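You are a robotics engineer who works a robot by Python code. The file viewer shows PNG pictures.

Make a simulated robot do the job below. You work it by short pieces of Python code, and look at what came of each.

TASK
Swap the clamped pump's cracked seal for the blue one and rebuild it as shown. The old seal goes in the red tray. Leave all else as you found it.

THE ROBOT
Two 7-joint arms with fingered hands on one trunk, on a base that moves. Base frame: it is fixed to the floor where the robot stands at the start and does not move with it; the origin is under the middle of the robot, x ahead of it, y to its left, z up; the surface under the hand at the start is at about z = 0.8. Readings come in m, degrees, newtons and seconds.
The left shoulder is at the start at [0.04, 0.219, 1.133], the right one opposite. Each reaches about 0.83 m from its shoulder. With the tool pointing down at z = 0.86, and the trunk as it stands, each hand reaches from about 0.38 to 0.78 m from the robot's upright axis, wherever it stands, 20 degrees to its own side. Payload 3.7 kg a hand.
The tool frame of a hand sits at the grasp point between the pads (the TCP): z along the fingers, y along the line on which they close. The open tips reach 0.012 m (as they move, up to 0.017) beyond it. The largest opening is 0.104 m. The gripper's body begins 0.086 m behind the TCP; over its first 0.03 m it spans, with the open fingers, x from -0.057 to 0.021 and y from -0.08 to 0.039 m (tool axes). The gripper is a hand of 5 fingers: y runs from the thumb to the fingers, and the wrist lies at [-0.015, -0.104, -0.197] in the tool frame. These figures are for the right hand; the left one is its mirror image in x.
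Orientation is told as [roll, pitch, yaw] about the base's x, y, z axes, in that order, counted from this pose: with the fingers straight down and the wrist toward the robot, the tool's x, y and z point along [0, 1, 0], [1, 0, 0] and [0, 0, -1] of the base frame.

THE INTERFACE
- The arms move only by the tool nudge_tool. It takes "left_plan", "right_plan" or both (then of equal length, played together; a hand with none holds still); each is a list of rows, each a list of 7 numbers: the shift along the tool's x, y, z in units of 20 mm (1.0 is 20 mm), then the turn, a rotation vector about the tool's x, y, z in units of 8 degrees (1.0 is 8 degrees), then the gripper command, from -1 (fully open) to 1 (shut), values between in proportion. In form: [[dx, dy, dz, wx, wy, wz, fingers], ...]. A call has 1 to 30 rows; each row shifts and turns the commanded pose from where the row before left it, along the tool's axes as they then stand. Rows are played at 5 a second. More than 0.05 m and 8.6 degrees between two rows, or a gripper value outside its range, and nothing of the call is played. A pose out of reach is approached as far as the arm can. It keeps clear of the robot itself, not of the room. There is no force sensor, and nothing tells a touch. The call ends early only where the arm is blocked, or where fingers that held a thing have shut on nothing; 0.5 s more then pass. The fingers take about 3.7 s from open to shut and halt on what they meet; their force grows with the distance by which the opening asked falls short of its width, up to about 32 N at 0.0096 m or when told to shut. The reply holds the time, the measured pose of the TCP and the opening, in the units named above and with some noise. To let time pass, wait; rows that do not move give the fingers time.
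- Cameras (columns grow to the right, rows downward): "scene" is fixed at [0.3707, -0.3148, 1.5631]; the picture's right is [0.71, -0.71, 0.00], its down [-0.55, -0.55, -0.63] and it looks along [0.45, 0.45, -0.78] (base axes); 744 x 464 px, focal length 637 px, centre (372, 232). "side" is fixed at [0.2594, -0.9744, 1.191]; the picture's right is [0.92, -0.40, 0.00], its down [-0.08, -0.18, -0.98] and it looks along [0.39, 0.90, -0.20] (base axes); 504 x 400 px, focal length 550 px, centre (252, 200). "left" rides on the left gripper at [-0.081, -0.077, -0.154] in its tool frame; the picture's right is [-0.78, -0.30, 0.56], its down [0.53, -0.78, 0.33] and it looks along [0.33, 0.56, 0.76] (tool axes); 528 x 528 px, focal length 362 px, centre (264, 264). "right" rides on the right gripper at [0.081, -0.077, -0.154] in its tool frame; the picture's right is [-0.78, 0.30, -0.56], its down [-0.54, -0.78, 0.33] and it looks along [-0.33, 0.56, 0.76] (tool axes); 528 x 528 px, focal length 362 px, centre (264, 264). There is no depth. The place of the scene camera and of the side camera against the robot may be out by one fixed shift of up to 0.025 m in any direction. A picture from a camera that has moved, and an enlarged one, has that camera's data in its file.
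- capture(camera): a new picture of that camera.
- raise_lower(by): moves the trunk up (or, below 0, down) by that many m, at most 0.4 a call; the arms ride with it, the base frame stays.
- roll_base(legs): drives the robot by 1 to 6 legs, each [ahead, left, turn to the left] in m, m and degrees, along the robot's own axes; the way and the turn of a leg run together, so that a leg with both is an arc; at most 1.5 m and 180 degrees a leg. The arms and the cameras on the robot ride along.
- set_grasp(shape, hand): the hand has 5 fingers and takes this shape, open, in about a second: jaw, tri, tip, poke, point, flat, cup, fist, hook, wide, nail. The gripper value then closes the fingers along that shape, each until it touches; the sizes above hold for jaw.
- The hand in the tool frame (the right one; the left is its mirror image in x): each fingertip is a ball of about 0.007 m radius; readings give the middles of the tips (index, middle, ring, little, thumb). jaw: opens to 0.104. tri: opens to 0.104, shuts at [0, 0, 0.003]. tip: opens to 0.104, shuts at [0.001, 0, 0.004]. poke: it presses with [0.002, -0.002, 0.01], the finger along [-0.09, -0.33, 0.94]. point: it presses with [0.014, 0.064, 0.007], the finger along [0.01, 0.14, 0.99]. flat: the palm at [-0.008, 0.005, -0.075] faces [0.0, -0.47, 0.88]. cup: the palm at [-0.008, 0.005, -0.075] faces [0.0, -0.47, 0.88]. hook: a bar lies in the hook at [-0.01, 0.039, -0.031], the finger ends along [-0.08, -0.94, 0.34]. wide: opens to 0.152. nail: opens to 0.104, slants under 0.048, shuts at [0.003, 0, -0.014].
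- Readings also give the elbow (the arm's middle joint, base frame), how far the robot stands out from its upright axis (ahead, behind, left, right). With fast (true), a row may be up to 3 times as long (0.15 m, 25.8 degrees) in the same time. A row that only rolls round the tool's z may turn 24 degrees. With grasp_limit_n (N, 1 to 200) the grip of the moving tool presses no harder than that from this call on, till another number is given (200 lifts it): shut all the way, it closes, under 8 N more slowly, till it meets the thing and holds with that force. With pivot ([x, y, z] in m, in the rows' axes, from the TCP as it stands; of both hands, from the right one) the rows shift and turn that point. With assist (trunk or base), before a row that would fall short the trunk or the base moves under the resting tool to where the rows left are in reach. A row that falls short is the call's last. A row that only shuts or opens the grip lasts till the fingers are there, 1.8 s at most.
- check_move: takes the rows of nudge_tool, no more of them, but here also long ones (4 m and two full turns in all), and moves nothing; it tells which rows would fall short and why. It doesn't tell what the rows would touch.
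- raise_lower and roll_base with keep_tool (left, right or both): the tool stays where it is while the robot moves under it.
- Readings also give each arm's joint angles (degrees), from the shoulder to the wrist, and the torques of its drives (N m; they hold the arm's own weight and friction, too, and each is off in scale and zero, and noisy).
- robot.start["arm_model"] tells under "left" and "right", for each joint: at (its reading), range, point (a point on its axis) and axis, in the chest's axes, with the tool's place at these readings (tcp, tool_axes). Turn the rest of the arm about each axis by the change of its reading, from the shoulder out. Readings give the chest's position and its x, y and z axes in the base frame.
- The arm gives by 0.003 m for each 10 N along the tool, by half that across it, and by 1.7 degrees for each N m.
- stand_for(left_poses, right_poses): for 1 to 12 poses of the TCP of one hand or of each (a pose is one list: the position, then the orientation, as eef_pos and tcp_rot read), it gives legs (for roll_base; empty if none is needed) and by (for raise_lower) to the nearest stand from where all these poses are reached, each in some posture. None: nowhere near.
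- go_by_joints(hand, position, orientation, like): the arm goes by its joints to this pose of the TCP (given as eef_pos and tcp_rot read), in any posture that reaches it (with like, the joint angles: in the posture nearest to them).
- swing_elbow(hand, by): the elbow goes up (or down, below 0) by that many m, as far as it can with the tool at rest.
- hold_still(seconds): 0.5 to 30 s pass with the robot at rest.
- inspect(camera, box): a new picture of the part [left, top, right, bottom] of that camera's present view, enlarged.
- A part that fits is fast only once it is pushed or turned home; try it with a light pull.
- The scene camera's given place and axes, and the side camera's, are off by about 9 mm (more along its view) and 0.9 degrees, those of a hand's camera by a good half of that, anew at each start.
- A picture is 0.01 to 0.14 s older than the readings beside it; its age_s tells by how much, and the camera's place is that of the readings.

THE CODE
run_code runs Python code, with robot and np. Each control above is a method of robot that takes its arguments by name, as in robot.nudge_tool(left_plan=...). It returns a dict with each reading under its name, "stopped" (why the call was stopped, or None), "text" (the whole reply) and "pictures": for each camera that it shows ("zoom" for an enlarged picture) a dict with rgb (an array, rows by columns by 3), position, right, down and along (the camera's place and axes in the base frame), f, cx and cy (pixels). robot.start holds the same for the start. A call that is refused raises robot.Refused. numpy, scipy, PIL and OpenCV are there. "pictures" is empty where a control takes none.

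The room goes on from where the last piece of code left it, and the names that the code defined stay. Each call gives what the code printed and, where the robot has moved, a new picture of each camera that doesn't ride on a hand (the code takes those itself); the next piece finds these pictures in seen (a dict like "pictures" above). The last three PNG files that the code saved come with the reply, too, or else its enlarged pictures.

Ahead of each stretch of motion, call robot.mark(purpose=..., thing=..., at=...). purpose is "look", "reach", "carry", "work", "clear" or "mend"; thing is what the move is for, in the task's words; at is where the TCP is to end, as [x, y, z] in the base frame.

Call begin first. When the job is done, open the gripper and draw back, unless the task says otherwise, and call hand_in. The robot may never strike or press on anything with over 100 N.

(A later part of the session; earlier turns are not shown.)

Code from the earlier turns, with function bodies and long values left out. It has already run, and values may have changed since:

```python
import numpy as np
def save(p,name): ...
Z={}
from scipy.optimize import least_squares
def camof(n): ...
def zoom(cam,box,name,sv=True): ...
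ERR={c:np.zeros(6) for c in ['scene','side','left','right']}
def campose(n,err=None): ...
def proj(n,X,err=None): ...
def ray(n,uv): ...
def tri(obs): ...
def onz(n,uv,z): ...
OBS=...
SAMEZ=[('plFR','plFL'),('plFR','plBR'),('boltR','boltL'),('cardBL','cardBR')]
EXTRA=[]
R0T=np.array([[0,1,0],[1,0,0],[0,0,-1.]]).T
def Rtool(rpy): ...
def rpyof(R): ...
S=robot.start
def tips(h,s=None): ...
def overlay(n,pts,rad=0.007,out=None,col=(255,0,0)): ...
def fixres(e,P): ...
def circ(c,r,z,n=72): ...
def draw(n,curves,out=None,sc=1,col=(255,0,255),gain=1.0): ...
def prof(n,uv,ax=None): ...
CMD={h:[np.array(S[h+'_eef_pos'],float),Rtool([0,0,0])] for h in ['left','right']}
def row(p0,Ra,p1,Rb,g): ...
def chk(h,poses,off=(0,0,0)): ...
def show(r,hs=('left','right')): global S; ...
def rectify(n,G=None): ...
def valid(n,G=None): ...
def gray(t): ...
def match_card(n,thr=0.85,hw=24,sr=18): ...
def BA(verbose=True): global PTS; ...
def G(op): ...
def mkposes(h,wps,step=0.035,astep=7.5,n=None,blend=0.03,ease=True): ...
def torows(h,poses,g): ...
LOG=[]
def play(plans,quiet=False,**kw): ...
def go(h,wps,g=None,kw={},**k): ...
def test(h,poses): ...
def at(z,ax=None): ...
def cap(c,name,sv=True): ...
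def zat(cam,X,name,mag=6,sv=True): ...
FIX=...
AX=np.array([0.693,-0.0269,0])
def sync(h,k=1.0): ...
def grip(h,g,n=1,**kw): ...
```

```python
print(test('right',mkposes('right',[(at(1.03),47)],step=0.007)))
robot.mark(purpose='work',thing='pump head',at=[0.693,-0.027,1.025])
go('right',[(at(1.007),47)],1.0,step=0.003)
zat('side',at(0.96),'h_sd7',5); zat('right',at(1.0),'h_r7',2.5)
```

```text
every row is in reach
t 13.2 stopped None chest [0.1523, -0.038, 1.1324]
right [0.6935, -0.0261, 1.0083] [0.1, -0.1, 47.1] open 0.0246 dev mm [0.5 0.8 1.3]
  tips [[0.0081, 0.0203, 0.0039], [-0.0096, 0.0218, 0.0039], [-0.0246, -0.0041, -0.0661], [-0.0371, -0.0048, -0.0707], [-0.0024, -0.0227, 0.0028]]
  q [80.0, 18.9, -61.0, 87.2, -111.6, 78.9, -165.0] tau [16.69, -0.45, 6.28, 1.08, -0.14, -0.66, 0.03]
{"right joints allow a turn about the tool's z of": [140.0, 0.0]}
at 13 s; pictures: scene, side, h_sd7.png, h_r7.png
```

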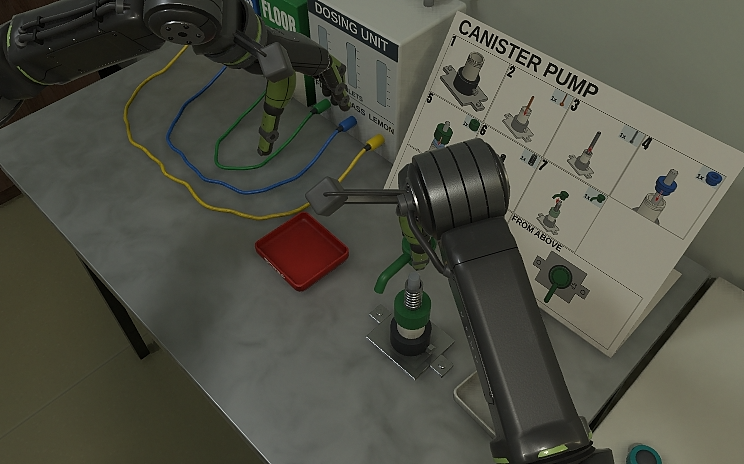

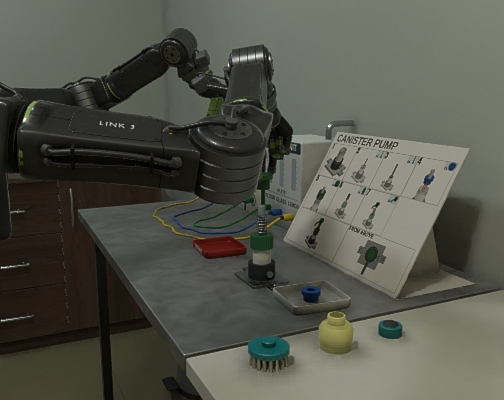

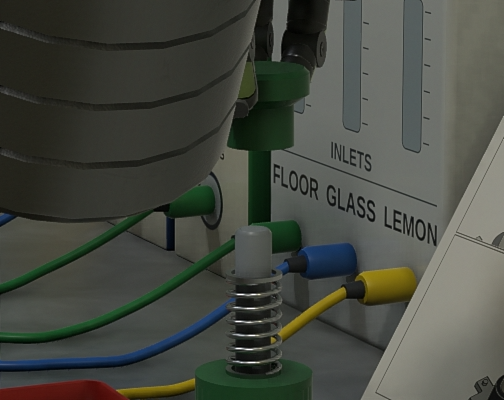

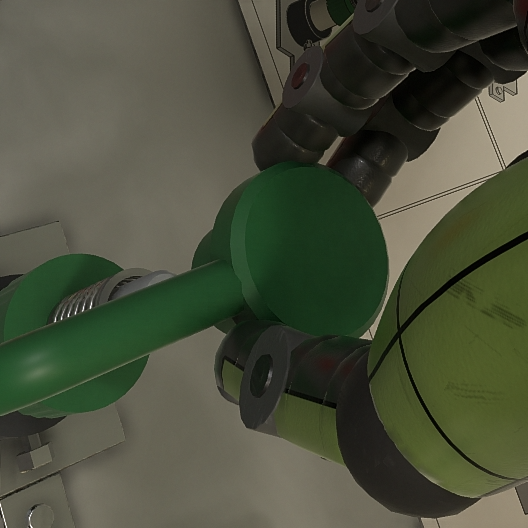

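```python
PARK=np.array([0.49,-0.27,1.02])
pr=mkposes('right',[(PARK,15)]); pl=mkposes('left',[(at(1.01)+[0,0.01,0],-25),(at(0.972),-25)],n=len(pr)+2,blend=0.04)
print(len(pr),test('right',pr),test('left',pl))
print('rod top',prof('h_sd7',(254,229)),'spring top',prof('h_sd7',(226,273)),prof('h_sd7',(282,273)))
```

```text
11 every row is in reach every row is in reach
rod top (np.float64(0.0005), np.float64(0.9479)) spring top (np.float64(-0.0104), np.float64(0.9305)) (np.float64(0.0114), np.float64(0.9305))
at 13 s; pictures: scene, side
```

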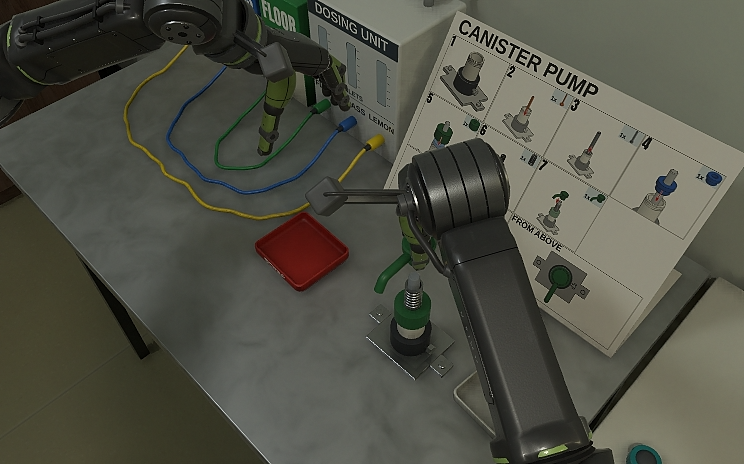

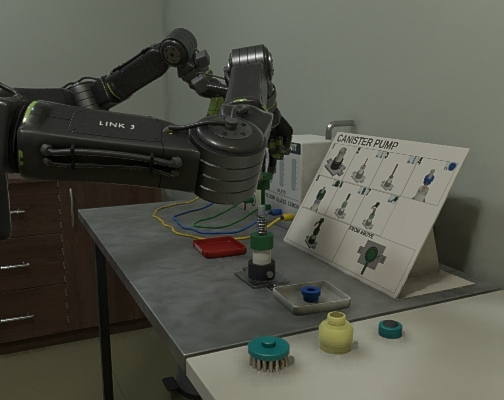

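```python
L=np.array([r['left_eef_pos'] for r in LOG]); print(L,np.array([r['left_tcp_rot'] for r in LOG]).mean(0))
CMD['left'][0]=np.vstack([L,CMD['left'][0]]).mean(0)
robot.mark(purpose='reach',thing='spring',at=[0.693,-0.027,0.921])
r=robot.set_grasp(shape='tri',hand='left'); show(r)
pl=mkposes('left',[(at(1.01)+[0,0.01,0],-25),(at(0.972),-25)],n=len(pr)+2,blend=0.04)
play({'right':(pr,1.0),'left':(pl,G(0.046))},grasp_limit_n=12)
cap('left','left2'); zat('left',at(0.91),'sp_l',2.2); zat('scene',at(0.93),'sp_sc',5); zat('side',at(0.94),'sp_sd',5)
```

```text
[[0.7013 0.1658 1.0566]
 [0.7013 0.1658 1.0565]
 [0.7013 0.1658 1.0566]
 [0.7014 0.1658 1.0565]
 [0.7014 0.1659 1.0566]
 [0.7013 0.1657 1.0564]] [0.  0.1 0.1]
t 14.1 stopped None chest [0.1523, -0.038, 1.1324]
left [0.7013, 0.1658, 1.0565] [0.0, 0.1, 0.1] open 0.102 dev mm [-0.2 -0.1 -0. ]
  tips [[-0.0087, 0.0568, 0.0031], [0.0095, 0.0594, 0.0039], [0.0248, -0.0067, -0.053], [0.0368, -0.0091, -0.0567], [-0.0002, -0.0588, 0.0019]]
  q [89.1, 44.6, -65.4, 99.7, 63.8, -90.7, 49.2] tau [13.55, -0.89, 7.42, 2.46, -0.67, 0.7, -0.19]
right [0.6935, -0.026, 1.0081] [0.1, 0.1, 47.1] open 0.0246 dev mm [0.5 0.9 1.1]
  tips [[0.0081, 0.0203, 0.0039], [-0.0096, 0.0218, 0.0039], [-0.0246, -0.0041, -0.0661], [-0.0371, -0.0048, -0.0707], [-0.0024, -0.0227, 0.0028]]
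  q [80.0, 18.9, -61.0, 87.1, -111.6, 79.0, -165.1] tau [16.95, 0.27, 5.78, 1.31, -0.21, -0.74, 0.07]
t 17.9 stopped None chest [0.1525, -0.0405, 1.1301]
right [0.4904, -0.2709, 1.0222] [0.2, 0.3, 15.1] open 0.0291 dev mm [ 0.4 -0.9  2.2]
  tips [[0.0081, 0.0203, 0.0039], [-0.0085, 0.0216, 0.003], [-0.0246, -0.0041, -0.0661], [-0.0371, -0.0048, -0.0707], [0.0002, -0.0257, 0.0024]]
  q [69.2, 74.9, -41.9, 143.8, -99.3, 87.8, -129.5] tau [6.83, 3.47, 4.17, -1.82, -0.66, -0.5, 0.11]
left [0.6918, -0.0275, 0.9744] [-0.2, 0.1, -24.9] open 0.0451 dev mm [-1.2 -0.6  2.4]
  tips [[-0.0087, 0.0293, 0.0041], [0.0089, 0.0288, 0.004], [0.0258, -0.0071, -0.0553], [0.0366, -0.0075, -0.0619], [0.0009, -0.0304, 0.0027]]
  q [81.9, 23.7, -71.9, 95.3, 58.4, -78.2, 43.7] tau [15.48, -0.67, 7.97, 3.43, -0.52, 0.65, -0.12]
{"left joints allow a turn about the tool's z of": [110.0, -130.0], "right joints allow a turn about the tool's z of": [0.0, -30.0]}
at 18 s; pictures: scene, side, sp_l.png, sp_sc.png, sp_sd.png
```

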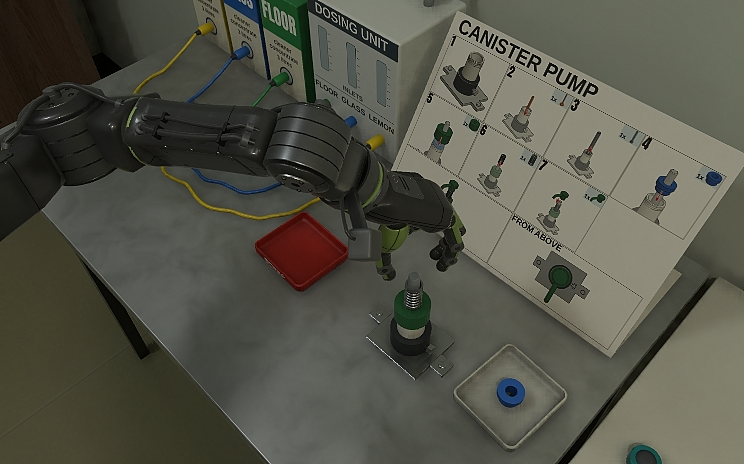

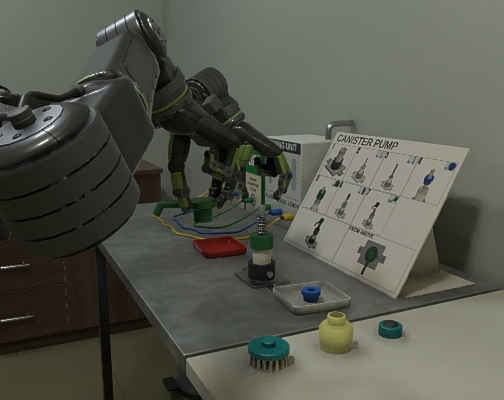

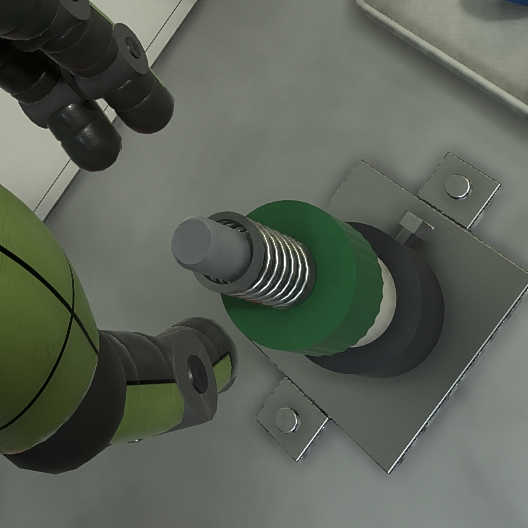

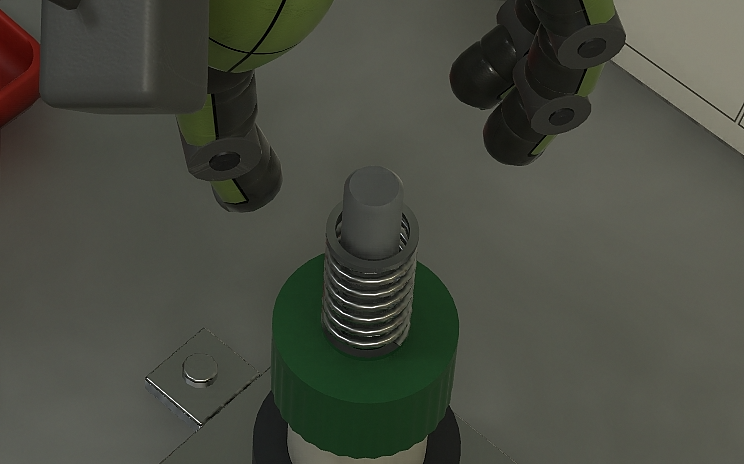

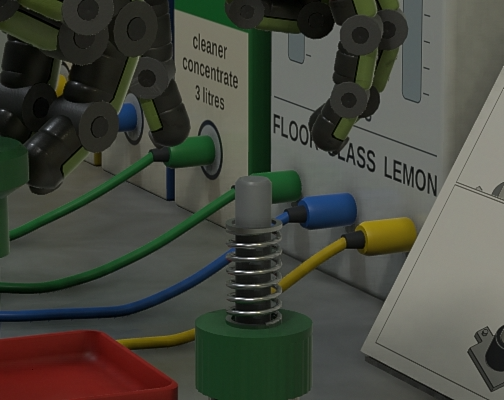

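```python
import inspect as _i
OBS['boltR'].append(('sp_l',(457,186))); OBS['boltL']+=[('sp_l',(286,419)),('sp_sc',(200,368))]
OBS['plFL'].append(('sp_l',(389,472))); OBS['plBR'].append(('sp_l',(362,160)))
OBS['rod']=[('sp_l',(192,243)),('sp_sc',(375,186)),('sp_sd',(254,179))]
T=tips('left')
for n,i in [('sp_sc',0),('sp_sc',1),('sp_sc',4),('sp_sd',0),('sp_sd',4),('sp_l',0),('sp_l',1)]: print(n,i,np.round(proj(n,T[i]),1))
print('index by cams',tri([('sp_sc',(513,137)),('sp_sd',(329,135))])-T[0])
FIX+=[('sp_l',T[0],(144,105),0.001),('sp_l',T[1],(92,143),0.001),('sp_sc',T[0],(513,137),0.001),('sp_sc',T[1],(478,81),0.001),('sp_sd',T[0],(329,135),0.001)]
BA()
cs=[circ(AX,0.011,0.9305),circ(AX,0.011,0.890),circ(AX,0.023,0.890),circ(AX,0.023,0.8637),circ(PTS['rod'],0.005,PTS['rod'][2])]
draw('sp_l',cs,gain=1.4,sc=1.5); draw('sp_sc',cs,gain=1.6,sc=1.5); draw('sp_sd',cs,gain=1.6,sc=2)
```

```text
sp_sc 0 [512.1 128.6]
sp_sc 1 [479.9  71.2]
sp_sc 4 [250.4 163.4]
sp_sd 0 [327.5 127.4]
sp_sd 4 [171.8 118.8]
sp_l 0 [148.5 104.9]
sp_l 1 [ 95.3 142.2]
index by cams [ 0.0003062  -0.00043946 -0.00295271]
rms 1.2597604144575936 fix [  0.1  -0.2  -0.1  -0.6   0.7   0.9   0.4   0.7   0.    1.3  -0.3   0.2
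  -0.5   1.6   1.1 -17.4   0.7 -17.7  -1.9   2.   -2.3   1.3   0.9   1.
   0.9   0.6  -0.   -0.7   0.7  -1.    0.1  -0.2]
scene [-14.6  10.1   3.8] [ 0.65 -0.82 -0.54]
side [-8.9 15.5  9.9] [-0.01  0.28  0.04]
left [-1.5 -0.3 -1.6] [ 0.07 -0.44 -0.13]
right [1.7 2.6 5.3] [ 0.19 -0.06  0.25]
boltR [ 0.6941 -0.0837  0.8109] [0.6 0.5 0.9]
boltL [0.6921 0.0297 0.8109] [0.6 0.6 0.9]
plFR [ 0.6544 -0.0722  0.8079] [0.6 0.5 0.9]
seal [ 0.7211 -0.1716  0.8259] [0.7 0.6 0.8]
head [ 0.692  -0.0273  0.9643] [0.5 0.5 0.7]
rod [ 0.6927 -0.0267  0.9506] [0.5 0.5 0.8]
AX [ 0.69308383 -0.02700099  0.8108932 ]
at 18 s; pictures: sp_l.png, sp_sc.png, sp_sd.png
```

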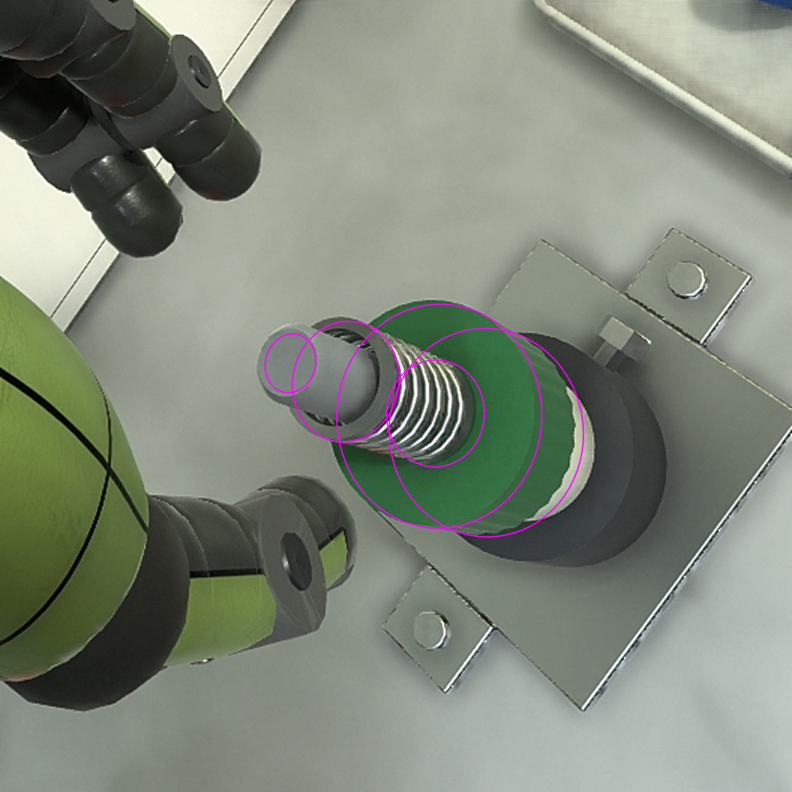

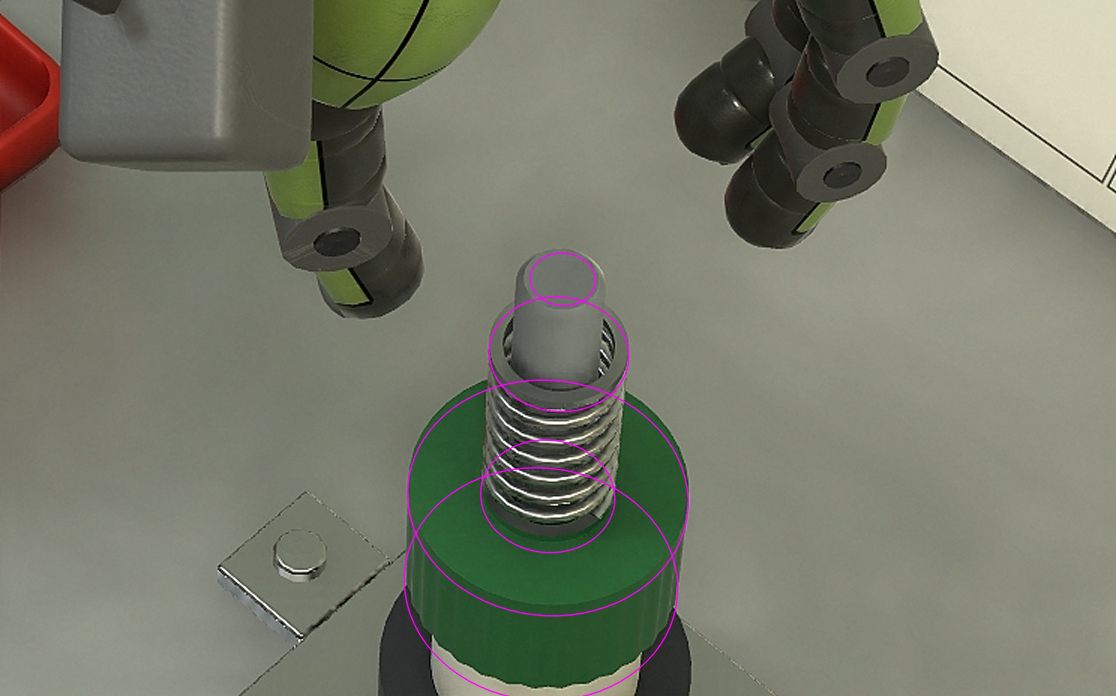

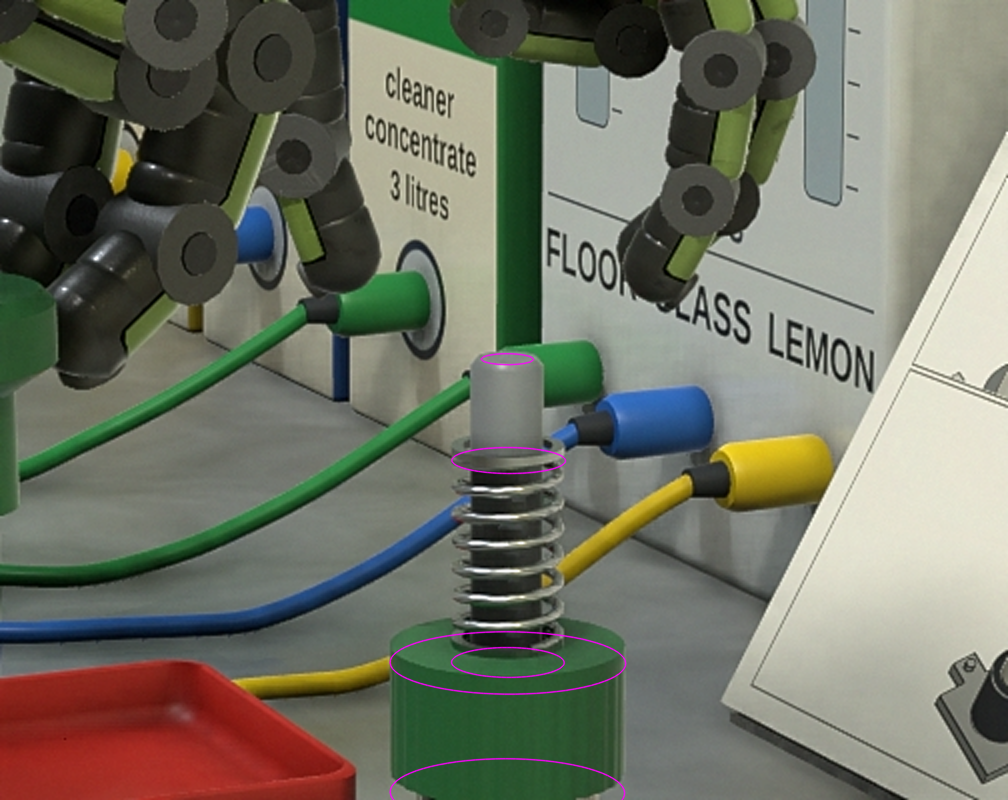

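```python
FIX[:]=[(('h_sd7' if n=='h_sd' else n),X,uv,sg) for n,X,uv,sg in FIX]
Rl=Rtool(S['left_tcp_rot'])
print((Z['sp_l']['position']-S['left_eef_pos'])@Rl,(Z['sp_l']['position']-CMD['left'][0])@CMD['left'][1])
print((Z['left0']['position']-robot.start['left_eef_pos'])@R0T, np.array([Z['left0'][k] for k in('right','down','along')])@R0T, np.array([Z['sp_l'][k] for k in('right','down','along')])@CMD['left'][1])
def ctips(h): return CMD[h][0]+np.array(S[h+'_fingertips'])@CMD[h][1].T
Tc=ctips('left')*0.75+tips('left')*0.25
FIX[:]=FIX[:-5]
newpos=0.25*Z['sp_l']['position']+0.75*(CMD['left'][0]+CMD['left'][1]@np.array([-0.081,-0.077,-0.154]))
Z['sp_l']=dict(Z['sp_l'],position=newpos)
FIX+=[('sp_l',Tc[0],(144,105),0.001),('sp_l',Tc[1],(92,143),0.001),('sp_sc',Tc[0],(513,137),0.001),('sp_sc',Tc[1],(478,81),0.001),('sp_sd',Tc[0],(329,135),0.001)]
BA()
for nm,uv in dict(colLt=(180,259),colRt=(322,259),colLb=(181,336),colRb=(321,336)).items(): print(nm,prof('top_sd',uv))
print('spring top',tri([('sp_sc',(373,229)),('sp_sd',(254,224)),('sp_l',(227,252))]))
```

```text
[-0.07944423 -0.07597854 -0.15199124] [-0.08009615 -0.07640882 -0.1548    ]
[-0.081  -0.0765 -0.154 ] [[-0.778  -0.2951  0.5546]
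 [ 0.5324 -0.7784  0.3327]
 [ 0.3336  0.5541  0.7627]] [[-0.77846925 -0.29537943  0.5539    ]
 [ 0.53256363 -0.77784956  0.3337    ]
 [ 0.33223653  0.5546579   0.7628    ]]
rms 0.4699019818356713 fix [-0.2 -0.6 -0.4 -0.9  0.5  0.   0.1 -0.2 -0.2  0.4 -0.2 -0.3  0.1  1.4
  0.5  0.2  0.1 -0.2 -1.2  1.8 -1.4  1.2  0.5  0.8  0.4  0.4  0.  -1.
  0.7 -1.4  0.  -1. ]
scene [-13.9   9.5   4.5] [ 0.54 -0.86 -0.5 ]
side [-8.3 16.   8.6] [-0.11  0.28  0.12]
left [-2.4 -0.   0.7] [ 0.   -0.29 -0.1 ]
right [1.3 2.6 7.3] [ 0.14 -0.16  0.21]
boltR [ 0.6948 -0.0834  0.808 ] [0.6 0.5 0.7]
boltL [0.6927 0.0304 0.8079] [0.6 0.6 0.7]
plFR [ 0.655  -0.0719  0.805 ] [0.6 0.5 0.7]
seal [ 0.7219 -0.1715  0.8231] [0.6 0.6 0.7]
head [ 0.693  -0.0267  0.9617] [0.5 0.5 0.6]
rod [ 0.6937 -0.0262  0.948 ] [0.5 0.5 0.6]
AX [ 0.69375024 -0.0265123   0.80794636]
colLt (np.float64(-0.0226), np.float64(0.8903))
colRt (np.float64(0.0236), np.float64(0.8905))
colLb (np.float64(-0.0223), np.float64(0.8643))
colRb (np.float64(0.0234), np.float64(0.8645))
spring top [ 0.69368624 -0.02657714  0.93034037]
at 18 s; pictures: none, as the robot has not moved
```

```python
AX=np.array([0.6937,-0.0265,0]); YL=-25
go('left',[(at(0.9215),YL)],G(0.034),step=0.02)
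grip('left',1.0,grasp_limit_n=8)
zat('left',at(0.91),'sp_l2',2.2); zat('scene',at(0.93),'sp_sc2',5); zat('side',at(0.94),'sp_sd2',5)
print(S['right_fingertips'],S['right_opening'])
```

```text
t 19.2 stopped None chest [0.1526, -0.0404, 1.1301]
left [0.6936, -0.0267, 0.9205] [-0.3, 0.2, -24.9] open 0.0339 dev mm [-0.1 -0.2 -1. ]
  tips [[-0.0092, 0.0242, 0.004], [0.0083, 0.0244, 0.0039], [0.0258, -0.0071, -0.0553], [0.0372, -0.0083, -0.0616], [-0.0006, -0.0246, 0.0028]]
  q [76.5, 24.2, -74.2, 95.5, 53.2, -74.0, 44.6] tau [15.16, -1.54, 7.87, 3.82, -0.68, 0.77, -0.14]
{"left joints allow a turn about the tool's z of": [110.0, -130.0]}
t 20.9 stopped None chest [0.1525, -0.0405, 1.1301]
left [0.6933, -0.0277, 0.9226] [-0.2, 0.1, -25.0] open 0.0149 dev mm [-0.4 -1.2  1.1]
  tips [[-0.0085, 0.0131, 0.0034], [0.0089, 0.014, 0.0039], [0.0255, -0.0065, -0.0603], [0.0361, -0.0083, -0.0661], [-0.0004, -0.0158, 0.0025]]
  q [76.6, 24.2, -74.1, 95.5, 53.2, -74.0, 44.6] tau [14.52, -0.98, 7.64, 3.61, -0.6, 0.73, -0.16]
{"left joints allow a turn about the tool's z of": [110.0, -130.0]}
[[0.0089, 0.0196, 0.0043], [-0.0085, 0.0216, 0.003], [-0.0246, -0.0041, -0.0661], [-0.0371, -0.0048, -0.0707], [-0.0014, -0.0244, 0.0032]] 0.0296
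at 21 s; pictures: scene, side, sp_l2.png, sp_sc2.png, sp_sd2.png
```

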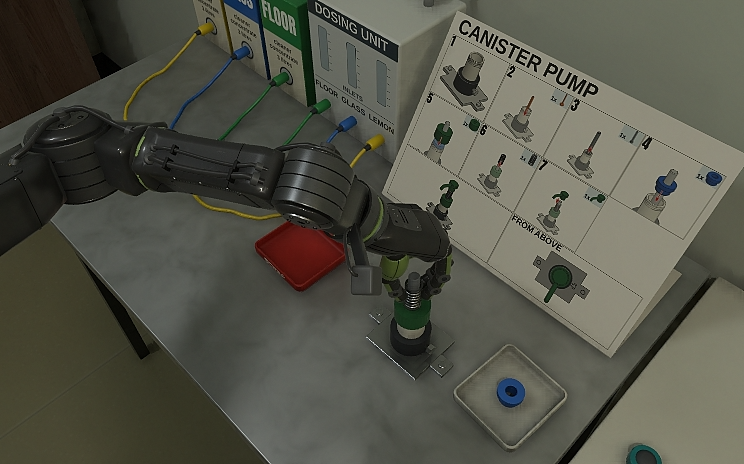

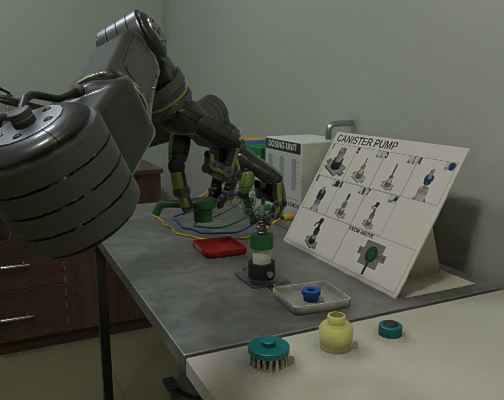

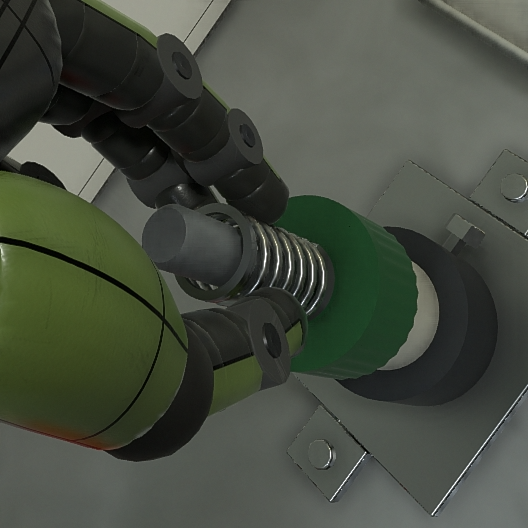

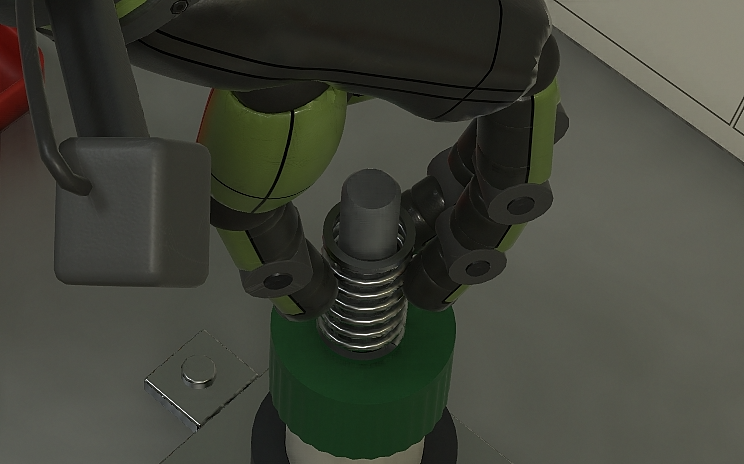

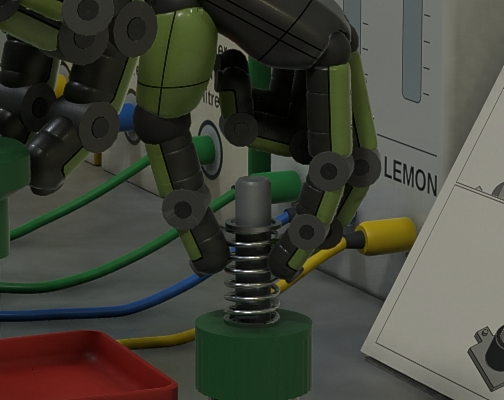

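```python
SP=np.array([0.60,0.06,0])
robot.mark(purpose='carry',thing='spring',at=[0.60,0.06,0.831])
def chain(h,*segs):
    """segs: (wps, kwargs) played without a stop"""
    keep=list(CMD[h]); out=[]
    for wps,k in segs:
        out+=mkposes(h,wps,**k); CMD[h]=list(out[-1])
    CMD[h]=keep; return out
ps=chain('left',([(at(0.9265),YL)],dict(n=1)),([(at(0.985),YL)],dict(step=0.015,ease=False)),
   ([(at(1.0),YL),(at(0.96,SP),YL),(at(0.838,SP),YL)],dict(blend=[0.008,0.06])))
print(len(ps),test('left',ps))
play({'left':(ps,1.0)})
zat('left',at(0.82,SP),'sp_l3',2.2); zat('scene',at(0.83,SP),'sp_sc3',6); zat('side',at(0.83,SP),'sp_sd3',6)
```

```text
14 every row is in reach
t 24.0 stopped stopped in row 13 (left hand): the held thing left the tool; the commanded pose is now the measured one chest [0.1512, -0.0399, 1.1311]
left [0.5993, 0.0615, 0.8719] [-0.2, 0.1, -25.0] open 0.0 dev mm [-0.7  1.5 33.9]
  tips [[-0.0086, 0.0059, 0.0045], [0.009, 0.0055, 0.0043], [0.0252, -0.0063, -0.0554], [0.0356, -0.0087, -0.062], [0.0, -0.0059, 0.003]]
  q [66.0, 45.4, -74.7, 121.6, 46.8, -72.0, 50.9] tau [10.38, 0.54, 7.27, 3.92, -0.73, 0.65, -0.15]
{"left joints allow a turn about the tool's z of": [210.0, -120.0], 'stopped in row 13 (left hand)': 'the held thing left the tool; the commanded pose is now the measured one'}
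time: 24.0
left_eef_pos: [0.5993, 0.0615, 0.8719]
left_tcp_rot: [-0.2, 0.1, -25.0]
left_opening: 0.0
left_shape: tri
left_fingertips: [[-0.0086, 0.0059, 0.0045], [0.009, 0.0055, 0.0043], [0.0252, -0.0063, -0.0554], [0.0356, -0.0087, -0.062], [0.0, -0.0059, 0.003]]
left_joint angles: [66.0, 45.4, -74.7, 121.6, 46.8, -72.0, 50.9]
left_joint torques: [10.38, 0.54, 7.27, 3.92, -0.73, 0.65, -0.15]
left_elbow: [0.4064, 0.3957, 1.0411]
right_eef_pos: [0.4903, -0.2704, 1.0224]
right_tcp_rot: [0.2, 0.3, 15.1]
right_opening: 0.0296
right_shape: tri
right_fingertips: [[0.0089, 0.0196, 0.0043], [-0.0085, 0.0216, 0.003], [-0.0246, -0.0041, -0.0661], [-0.0371, -0.0048, -0.0707], [0.0, -0.0254, 0.0035]]
right_joint angles: [68.9, 75.0, -42.0, 143.8, -99.5, 87.5, -129.5]
right_joint torques: [6.71, 4.29, 4.48, -1.31, -0.63, -0.51, 0.07]
right_elbow: [0.2827, -0.5613, 1.1122]
left joints allow a turn about the tool's z of: [210.0, -120.0]
trunk travel left (down, up): [-0.37, 0.101]
robot x, y, heading: [0.1481, -0.037, 0.1]
stands out: [0.501, 0.363, 0.5, 0.593]
chest position: [0.1512, -0.0399, 1.1311]
chest axes: [[1.0, 0.0019, -0.0011], [-0.0019, 1.0, 0.0006], [0.0011, -0.0006, 1.0]]
stopped in row 13 (left hand): the held thing left the tool; the commanded pose is now the measured one
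at 25 s; pictures: scene, side, sp_l3.png, sp_sc3.png, sp_sd3.png
```

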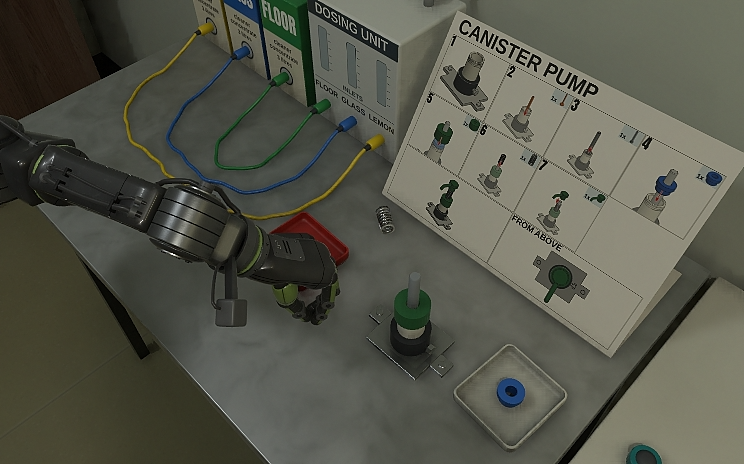

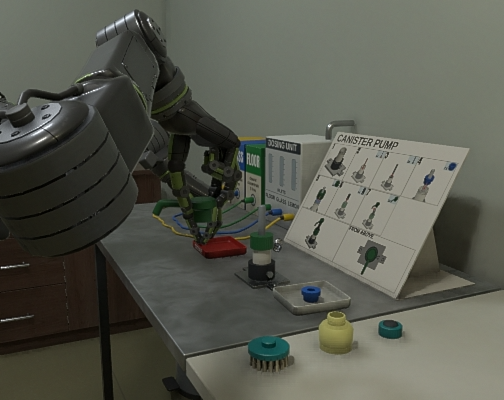

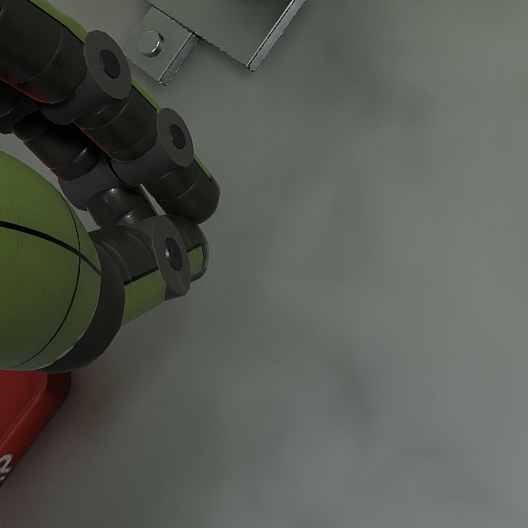

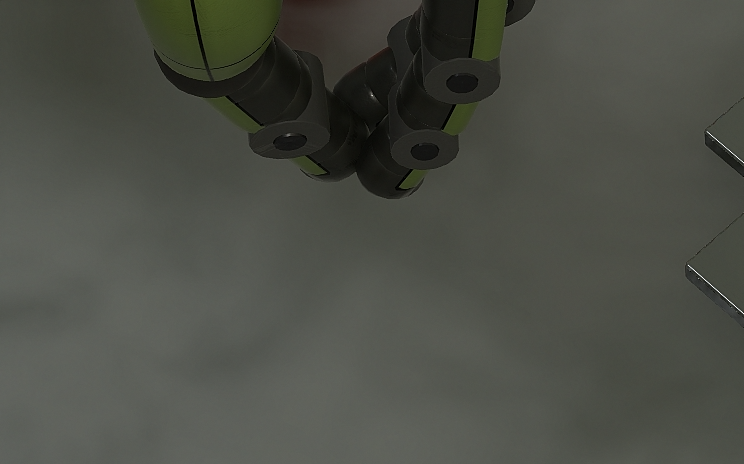

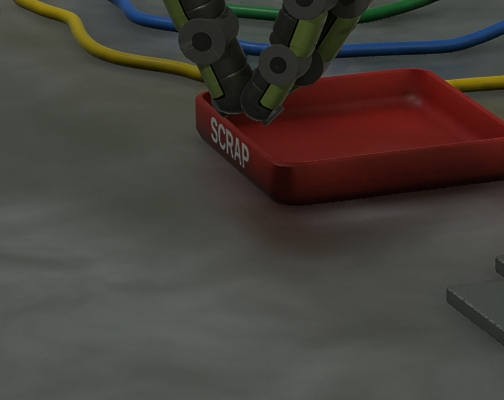

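```python
CMD['left']=[np.array(S['left_eef_pos']),Rtool(S['left_tcp_rot'])]
X=onz('ct0',proj('ct0',[0.79,0.13,0.811]),0.811)
cap('scene','sc',False); X=onz('sc',(385,219),0.811); print(X)
zat('scene',X,'f_sc',6); zat('side',X,'f_sd',6)
import time; time.sleep(1.5)
zat('scene',X,'f_sc2',6)
```

```text
[0.81504106 0.14364612 0.811     ]
at 25 s; pictures: f_sc.png, f_sd.png, f_sc2.png
```

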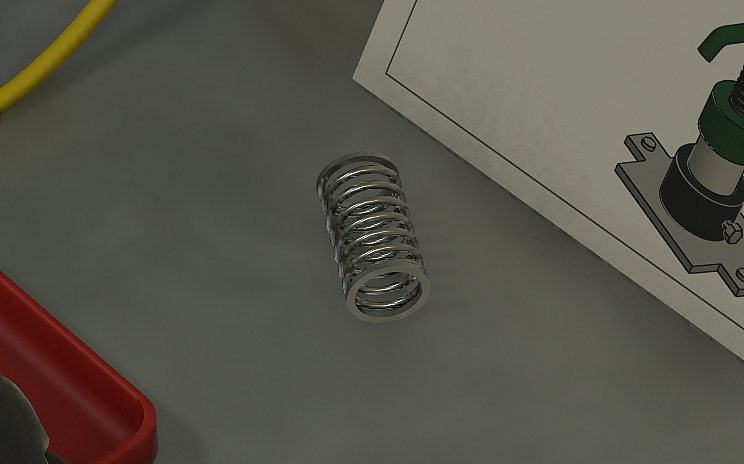

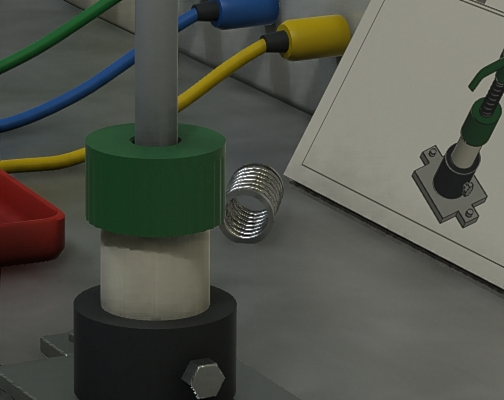

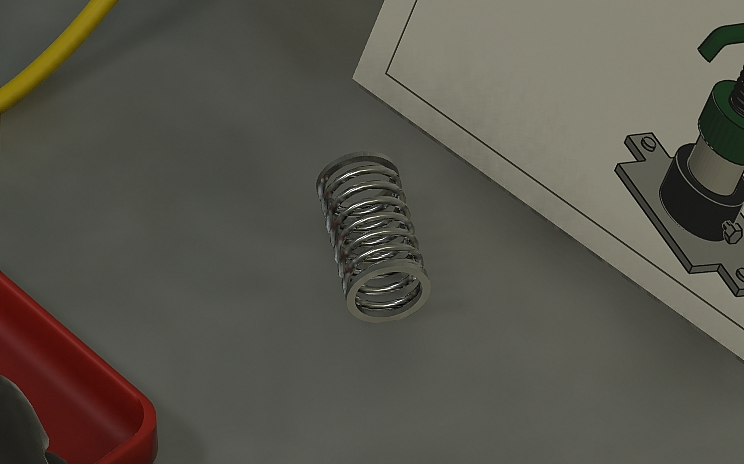

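```python
robot.mark(purpose='reach',thing='collar',at=[0.694,-0.0265,0.881])
ps=mkposes('left',[(at(0.985,SP),-55),(at(0.99),-108),(at(0.93),-115),(at(0.892),-115)],blend=[0.07,(0.03,0.012),0.01],astep=8.3)
print(len(ps),test('left',ps+[(at(0.881),Rtool([0,0,y])) for y in range(-115,86,20)]))
print(np.round([np.r_[p,rpyof(R)[2]] for p,R in ps],3))
play({'left':(ps,G(0.060))},grasp_limit_n=200)
zat('left',at(0.88),'c_l',1.6); zat('scene',at(0.88),'c_sc',5); zat('side',at(0.90),'c_sd',5)
for n in('c_sc','c_sd'): overlay(n,ctips('left'),0.0065)
draw('c_l',[circ(AX,0.023,0.8903),circ(AX,0.023,0.8643),circ(AX,0.005,0.948)])
```

```text
15 every row is in reach
[[ 5.99000e-01  6.10000e-02  8.85000e-01 -2.84720e+01]
 [ 6.00000e-01  6.10000e-02  9.10000e-01 -3.50310e+01]
 [ 6.00000e-01  6.00000e-02  9.38000e-01 -4.27470e+01]
 [ 6.04000e-01  5.60000e-02  9.58000e-01 -5.04640e+01]
 [ 6.12000e-01  4.90000e-02  9.72000e-01 -5.81800e+01]
 [ 6.22000e-01  4.00000e-02  9.80000e-01 -6.58970e+01]
 [ 6.34000e-01  2.90000e-02  9.85000e-01 -7.36130e+01]
 [ 6.47000e-01  1.70000e-02  9.87000e-01 -8.13300e+01]
 [ 6.60000e-01  4.00000e-03  9.88000e-01 -8.90460e+01]
 [ 6.74000e-01 -8.00000e-03  9.89000e-01 -9.67630e+01]
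 [ 6.87000e-01 -2.00000e-02  9.87000e-01 -1.04479e+02]
 [ 6.94000e-01 -2.60000e-02  9.67000e-01 -1.10702e+02]
 [ 6.94000e-01 -2.60000e-02  9.34000e-01 -1.14402e+02]
 [ 6.94000e-01 -2.60000e-02  9.07000e-01 -1.15000e+02]
 [ 6.94000e-01 -2.60000e-02  8.92000e-01 -1.15000e+02]]
t 28.2 stopped None chest [0.1508, -0.0399, 1.1312]
left [0.6927, -0.0278, 0.8919] [-0.1, 0.0, -114.9] open 0.0589 dev mm [-1.  -1.3 -0.1]
  tips [[-0.0088, 0.037, 0.004], [0.0078, 0.0371, 0.003], [0.0252, -0.0063, -0.0554], [0.0359, -0.0086, -0.0628], [0.0002, -0.0371, 0.0036]]
  q [76.8, 9.3, -67.1, 48.2, 102.8, -88.9, -78.4] tau [17.52, -1.09, 5.77, 4.79, 0.69, 0.37, -0.14]
{"left joints allow a turn about the tool's z of": [20.0, -220.0]}
at 28 s; pictures: scene, side, c_sc.png, c_sd.png, c_l.png
```

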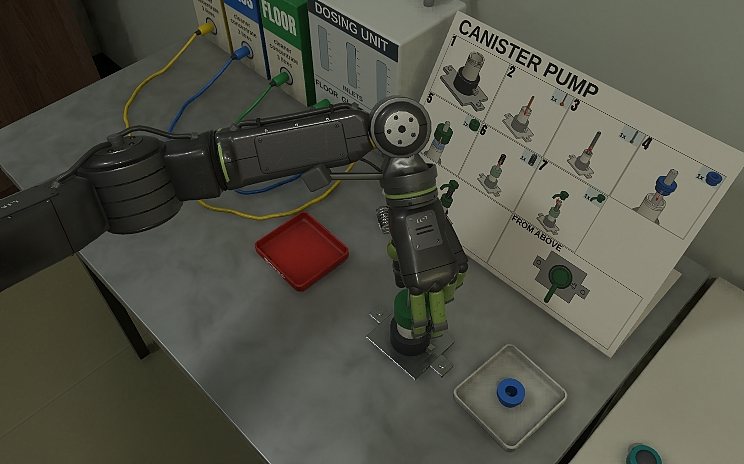

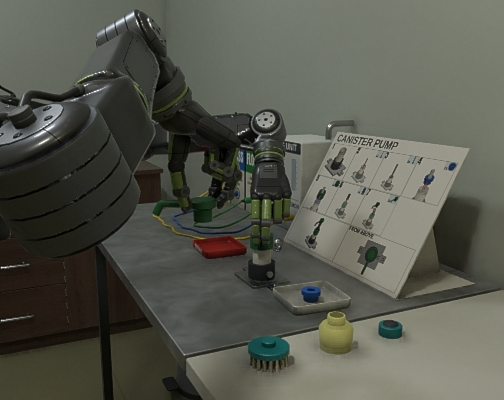

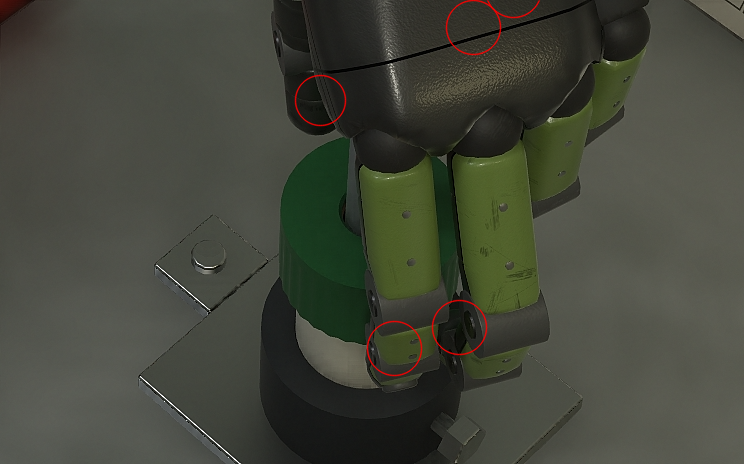

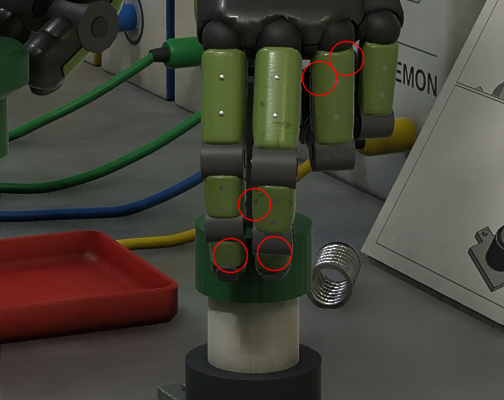

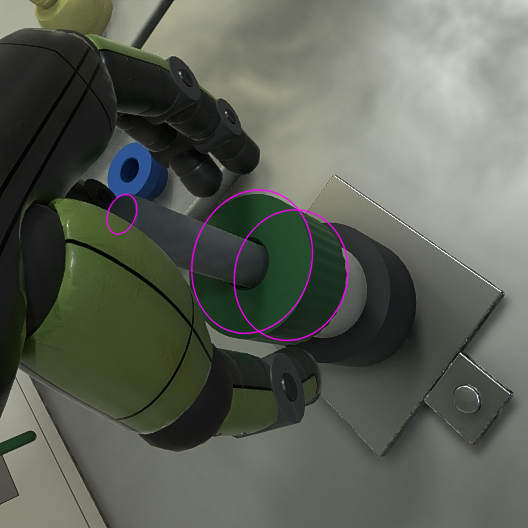

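```python
np.set_printoptions(suppress=True,linewidth=160)
CT={'left':np.array([-0.081,-0.0767,-0.154]),'right':np.array([0.081,-0.0767,-0.154])}
CR={'left':np.array([[-0.778,-0.2951,0.5546],[0.5324,-0.7784,0.3327],[0.3336,0.5541,0.7627]])}
CR['right']=np.array([[-0.778,0.2951,-0.5546],[-0.5324,-0.7784,0.3327],[-0.3336,0.5541,0.7627]])
def bycmd(n,h=None,d=np.zeros(3)):
    h=h or camof(n); p,R=CMD[h]; A=CR[h]@R.T
    Z[n]=dict(Z[n],position=p+d+R@CT[h],right=A[0],down=A[1],along=A[2])
def locate(n,obs):
    def f(d):
        bycmd(n,d=d); return np.r_[np.concatenate([proj(n,PTS[k] if isinstance(k,str) else k)-uv for k,uv in obs]),d/0.001]
    s=least_squares(f,np.zeros(3),x_scale=0.001); print('hand offset mm',np.round(s.x*1000,2),'res',np.round(s.fun,1)); bycmd(n,d=s.x); return s.x
d=locate('c_l',[('plFR',(335,175)),('plFL',(504,293)),('boltL',(466,399)),('seal',(130,169)),(at(0.8903),proj('c_l',at(0.8903)))])
```

```text
hand offset mm [-1.17 -2.61 -0.96] res [-0.3 -1.8 -2.  -3.7  1.2 -1.5 -0.2  0.1  0.9  5.  -1.2 -2.6 -1. ]
at 28 s; pictures: none, as the robot has not moved
```

```python
def BA(verbose=True):
    global PTS,JIT
    names=[n for n in OBS if len({tuple(np.round(Z[p]['position'],2)) for p,_ in OBS[n]})>1]; cams=list(ERR)
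    pics=sorted({p for n in names for p,_ in OBS[n]})
    idx={p:[(i,uv) for i,n in enumerate(names) for q,uv in OBS[n] if q==p] for p in pics}
    I={p:np.array([i for i,_ in idx[p]]) for p in pics}; UV={p:np.array([uv for _,uv in idx[p]],float) for p in pics}
    key={p:tuple(np.round(Z[p]['position'],3)) for p in pics if camof(p) in('left','right')}; hp=sorted(set(key.values()))
    N=len(names)
    x0=np.concatenate([np.concatenate([ERR[c] for c in cams]),np.zeros(3)]+[tri(OBS[n]) for n in names]+[np.zeros(6*len(hp))])
    R0={c:campose(n,{k:np.zeros(6) for k in cams})[1] for c,n in [('scene','pump_sc'),('side','pump_sd')]}
    def res(x):
        e={c:x[6*i:6*i+6] for i,c in enumerate(cams)}; sh=x[24:27]; X=x[27:27+3*N].reshape(-1,3); P=dict(zip(names,X)); J=x[27+3*N:].reshape(-1,6); r=[]
        for p in pics:
            ee=e if p not in key else {camof(p):e[camof(p)]+J[hp.index(key[p])]}
            r.append(((proj(p,X[I[p]],ee)-UV[p])/0.6).ravel())
        r.append((J/np.array([0.0009]*3+[np.radians(0.1)]*3)).ravel())
        for c in cams:
            if c in R0: r+=[(R0[c]@e[c][:3]-sh)/0.008,e[c][3:]/np.radians(0.6)]
            else: r+=[e[c][:3]/0.004,e[c][3:]/np.radians(0.35)]
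        r.append(sh/0.012); r.append(np.array([(P[a][2]-P[b][2])/0.0003 for a,b in SAMEZ]))
        for f in EXTRA: r.append(np.array(f(e,P)))
        return np.concatenate(r)
    s=least_squares(res,x0,x_scale=0.01,loss='soft_l1',f_scale=2,max_nfev=40)
    ERR.update({c:s.x[6*i:6*i+6] for i,c in enumerate(cams)}); PTS=dict(zip(names,s.x[27:27+3*N].reshape(-1,3))); J=s.x[27+3*N:].reshape(-1,6)
    JIT={p:np.r_[campose(p)[1]@J[hp.index(key[p])][:3]*1000,np.degrees(campose(p)[1]@J[hp.index(key[p])][3:])] for p in key}
    print('rms',np.sqrt(np.mean(s.fun**2)),'fix',np.round(fixres(ERR,PTS),1))
    for c in cams: print(c,np.round(ERR[c][:3]*1000,1),np.round(np.degrees(ERR[c][3:]),2))
    for p in JIT: print(p,np.round(JIT[p],2))
    for n in('boltR','boltL','plFR','seal','head','rod'): print(n,np.round(PTS[n],4))
    print('AX',(PTS['boltR']+PTS['boltL'])/2)
zat('left',at(0.88),'c_l',1.6,False)
for k,uv in [('plFR',(335,175)),('plFL',(504,293)),('boltL',(466,399)),('seal',(130,169))]: OBS[k].append(('c_l',uv))
BA()
draw('c_l',[circ(PTS['boltL'],0.005,PTS['boltL'][2]),circ(PTS['seal'],0.017,PTS['seal'][2]),np.array([PTS['plBR'],PTS['plFR'],PTS['plFL']]),circ(AX,0.023,0.8903)],sc=2,gain=1.5)
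```

```text
rms 0.5065814999974216 fix [-0.4 -0.1 -0.5 -0.4  0.5  0.2  0.  -0.2 -0.2  0.5 -0.1 -0.3  0.4  0.8  0.1  0.2 -0.3 -0.2 -0.7  1.1 -0.8  0.5  0.6  0.9  0.5  0.5 -0.  -0.5  0.7 -0.9 -0.2
 -1. ]
scene [-13.2   9.1   4.8] [ 0.56 -0.91 -0.43]
side [-8.8 15.8  9. ] [-0.11  0.32  0.19]
left [-2.4 -0.2  1.3] [-0.03 -0.3  -0.06]
right [1.  3.5 8. ] [ 0.19 -0.19  0.3 ]
c_l [-0.74 -0.71 -0.03 -0.02  0.07  0.09]
card_l0 [ 0.19  0.5   0.27  0.06 -0.07 -0.07]
card_l1 [ 0.01  0.32 -0.43 -0.01 -0.    0.02]
card_r0 [ 0.2   0.27 -0.66  0.   -0.13  0.09]
card_r1 [ 0.19 -0.3   0.39  0.   -0.04 -0.04]
card_r2 [ 1.09  1.24  1.41 -0.03  0.06 -0.01]
h_r [ 1.09  1.24  1.41 -0.03  0.06 -0.01]
pump_l0 [ 0.19  0.5   0.27  0.06 -0.07 -0.07]
pump_r0 [ 0.2   0.27 -0.66  0.   -0.13  0.09]
seal_r0 [ 0.2   0.27 -0.66  0.   -0.13  0.09]
sp_l [-0.21 -0.18  0.98  0.05  0.04 -0.03]
tray_l0 [ 0.19  0.5   0.27  0.06 -0.07 -0.07]
boltR [ 0.6951 -0.0828  0.8078]
boltL [0.6932 0.0311 0.8078]
plFR [ 0.6555 -0.0712  0.8047]
seal [ 0.7221 -0.171   0.823 ]
head [ 0.6935 -0.0263  0.9616]
rod [ 0.6942 -0.0257  0.9479]
AX [ 0.6941699  -0.02585928  0.80781508]
at 28 s; pictures: c_l.png
```

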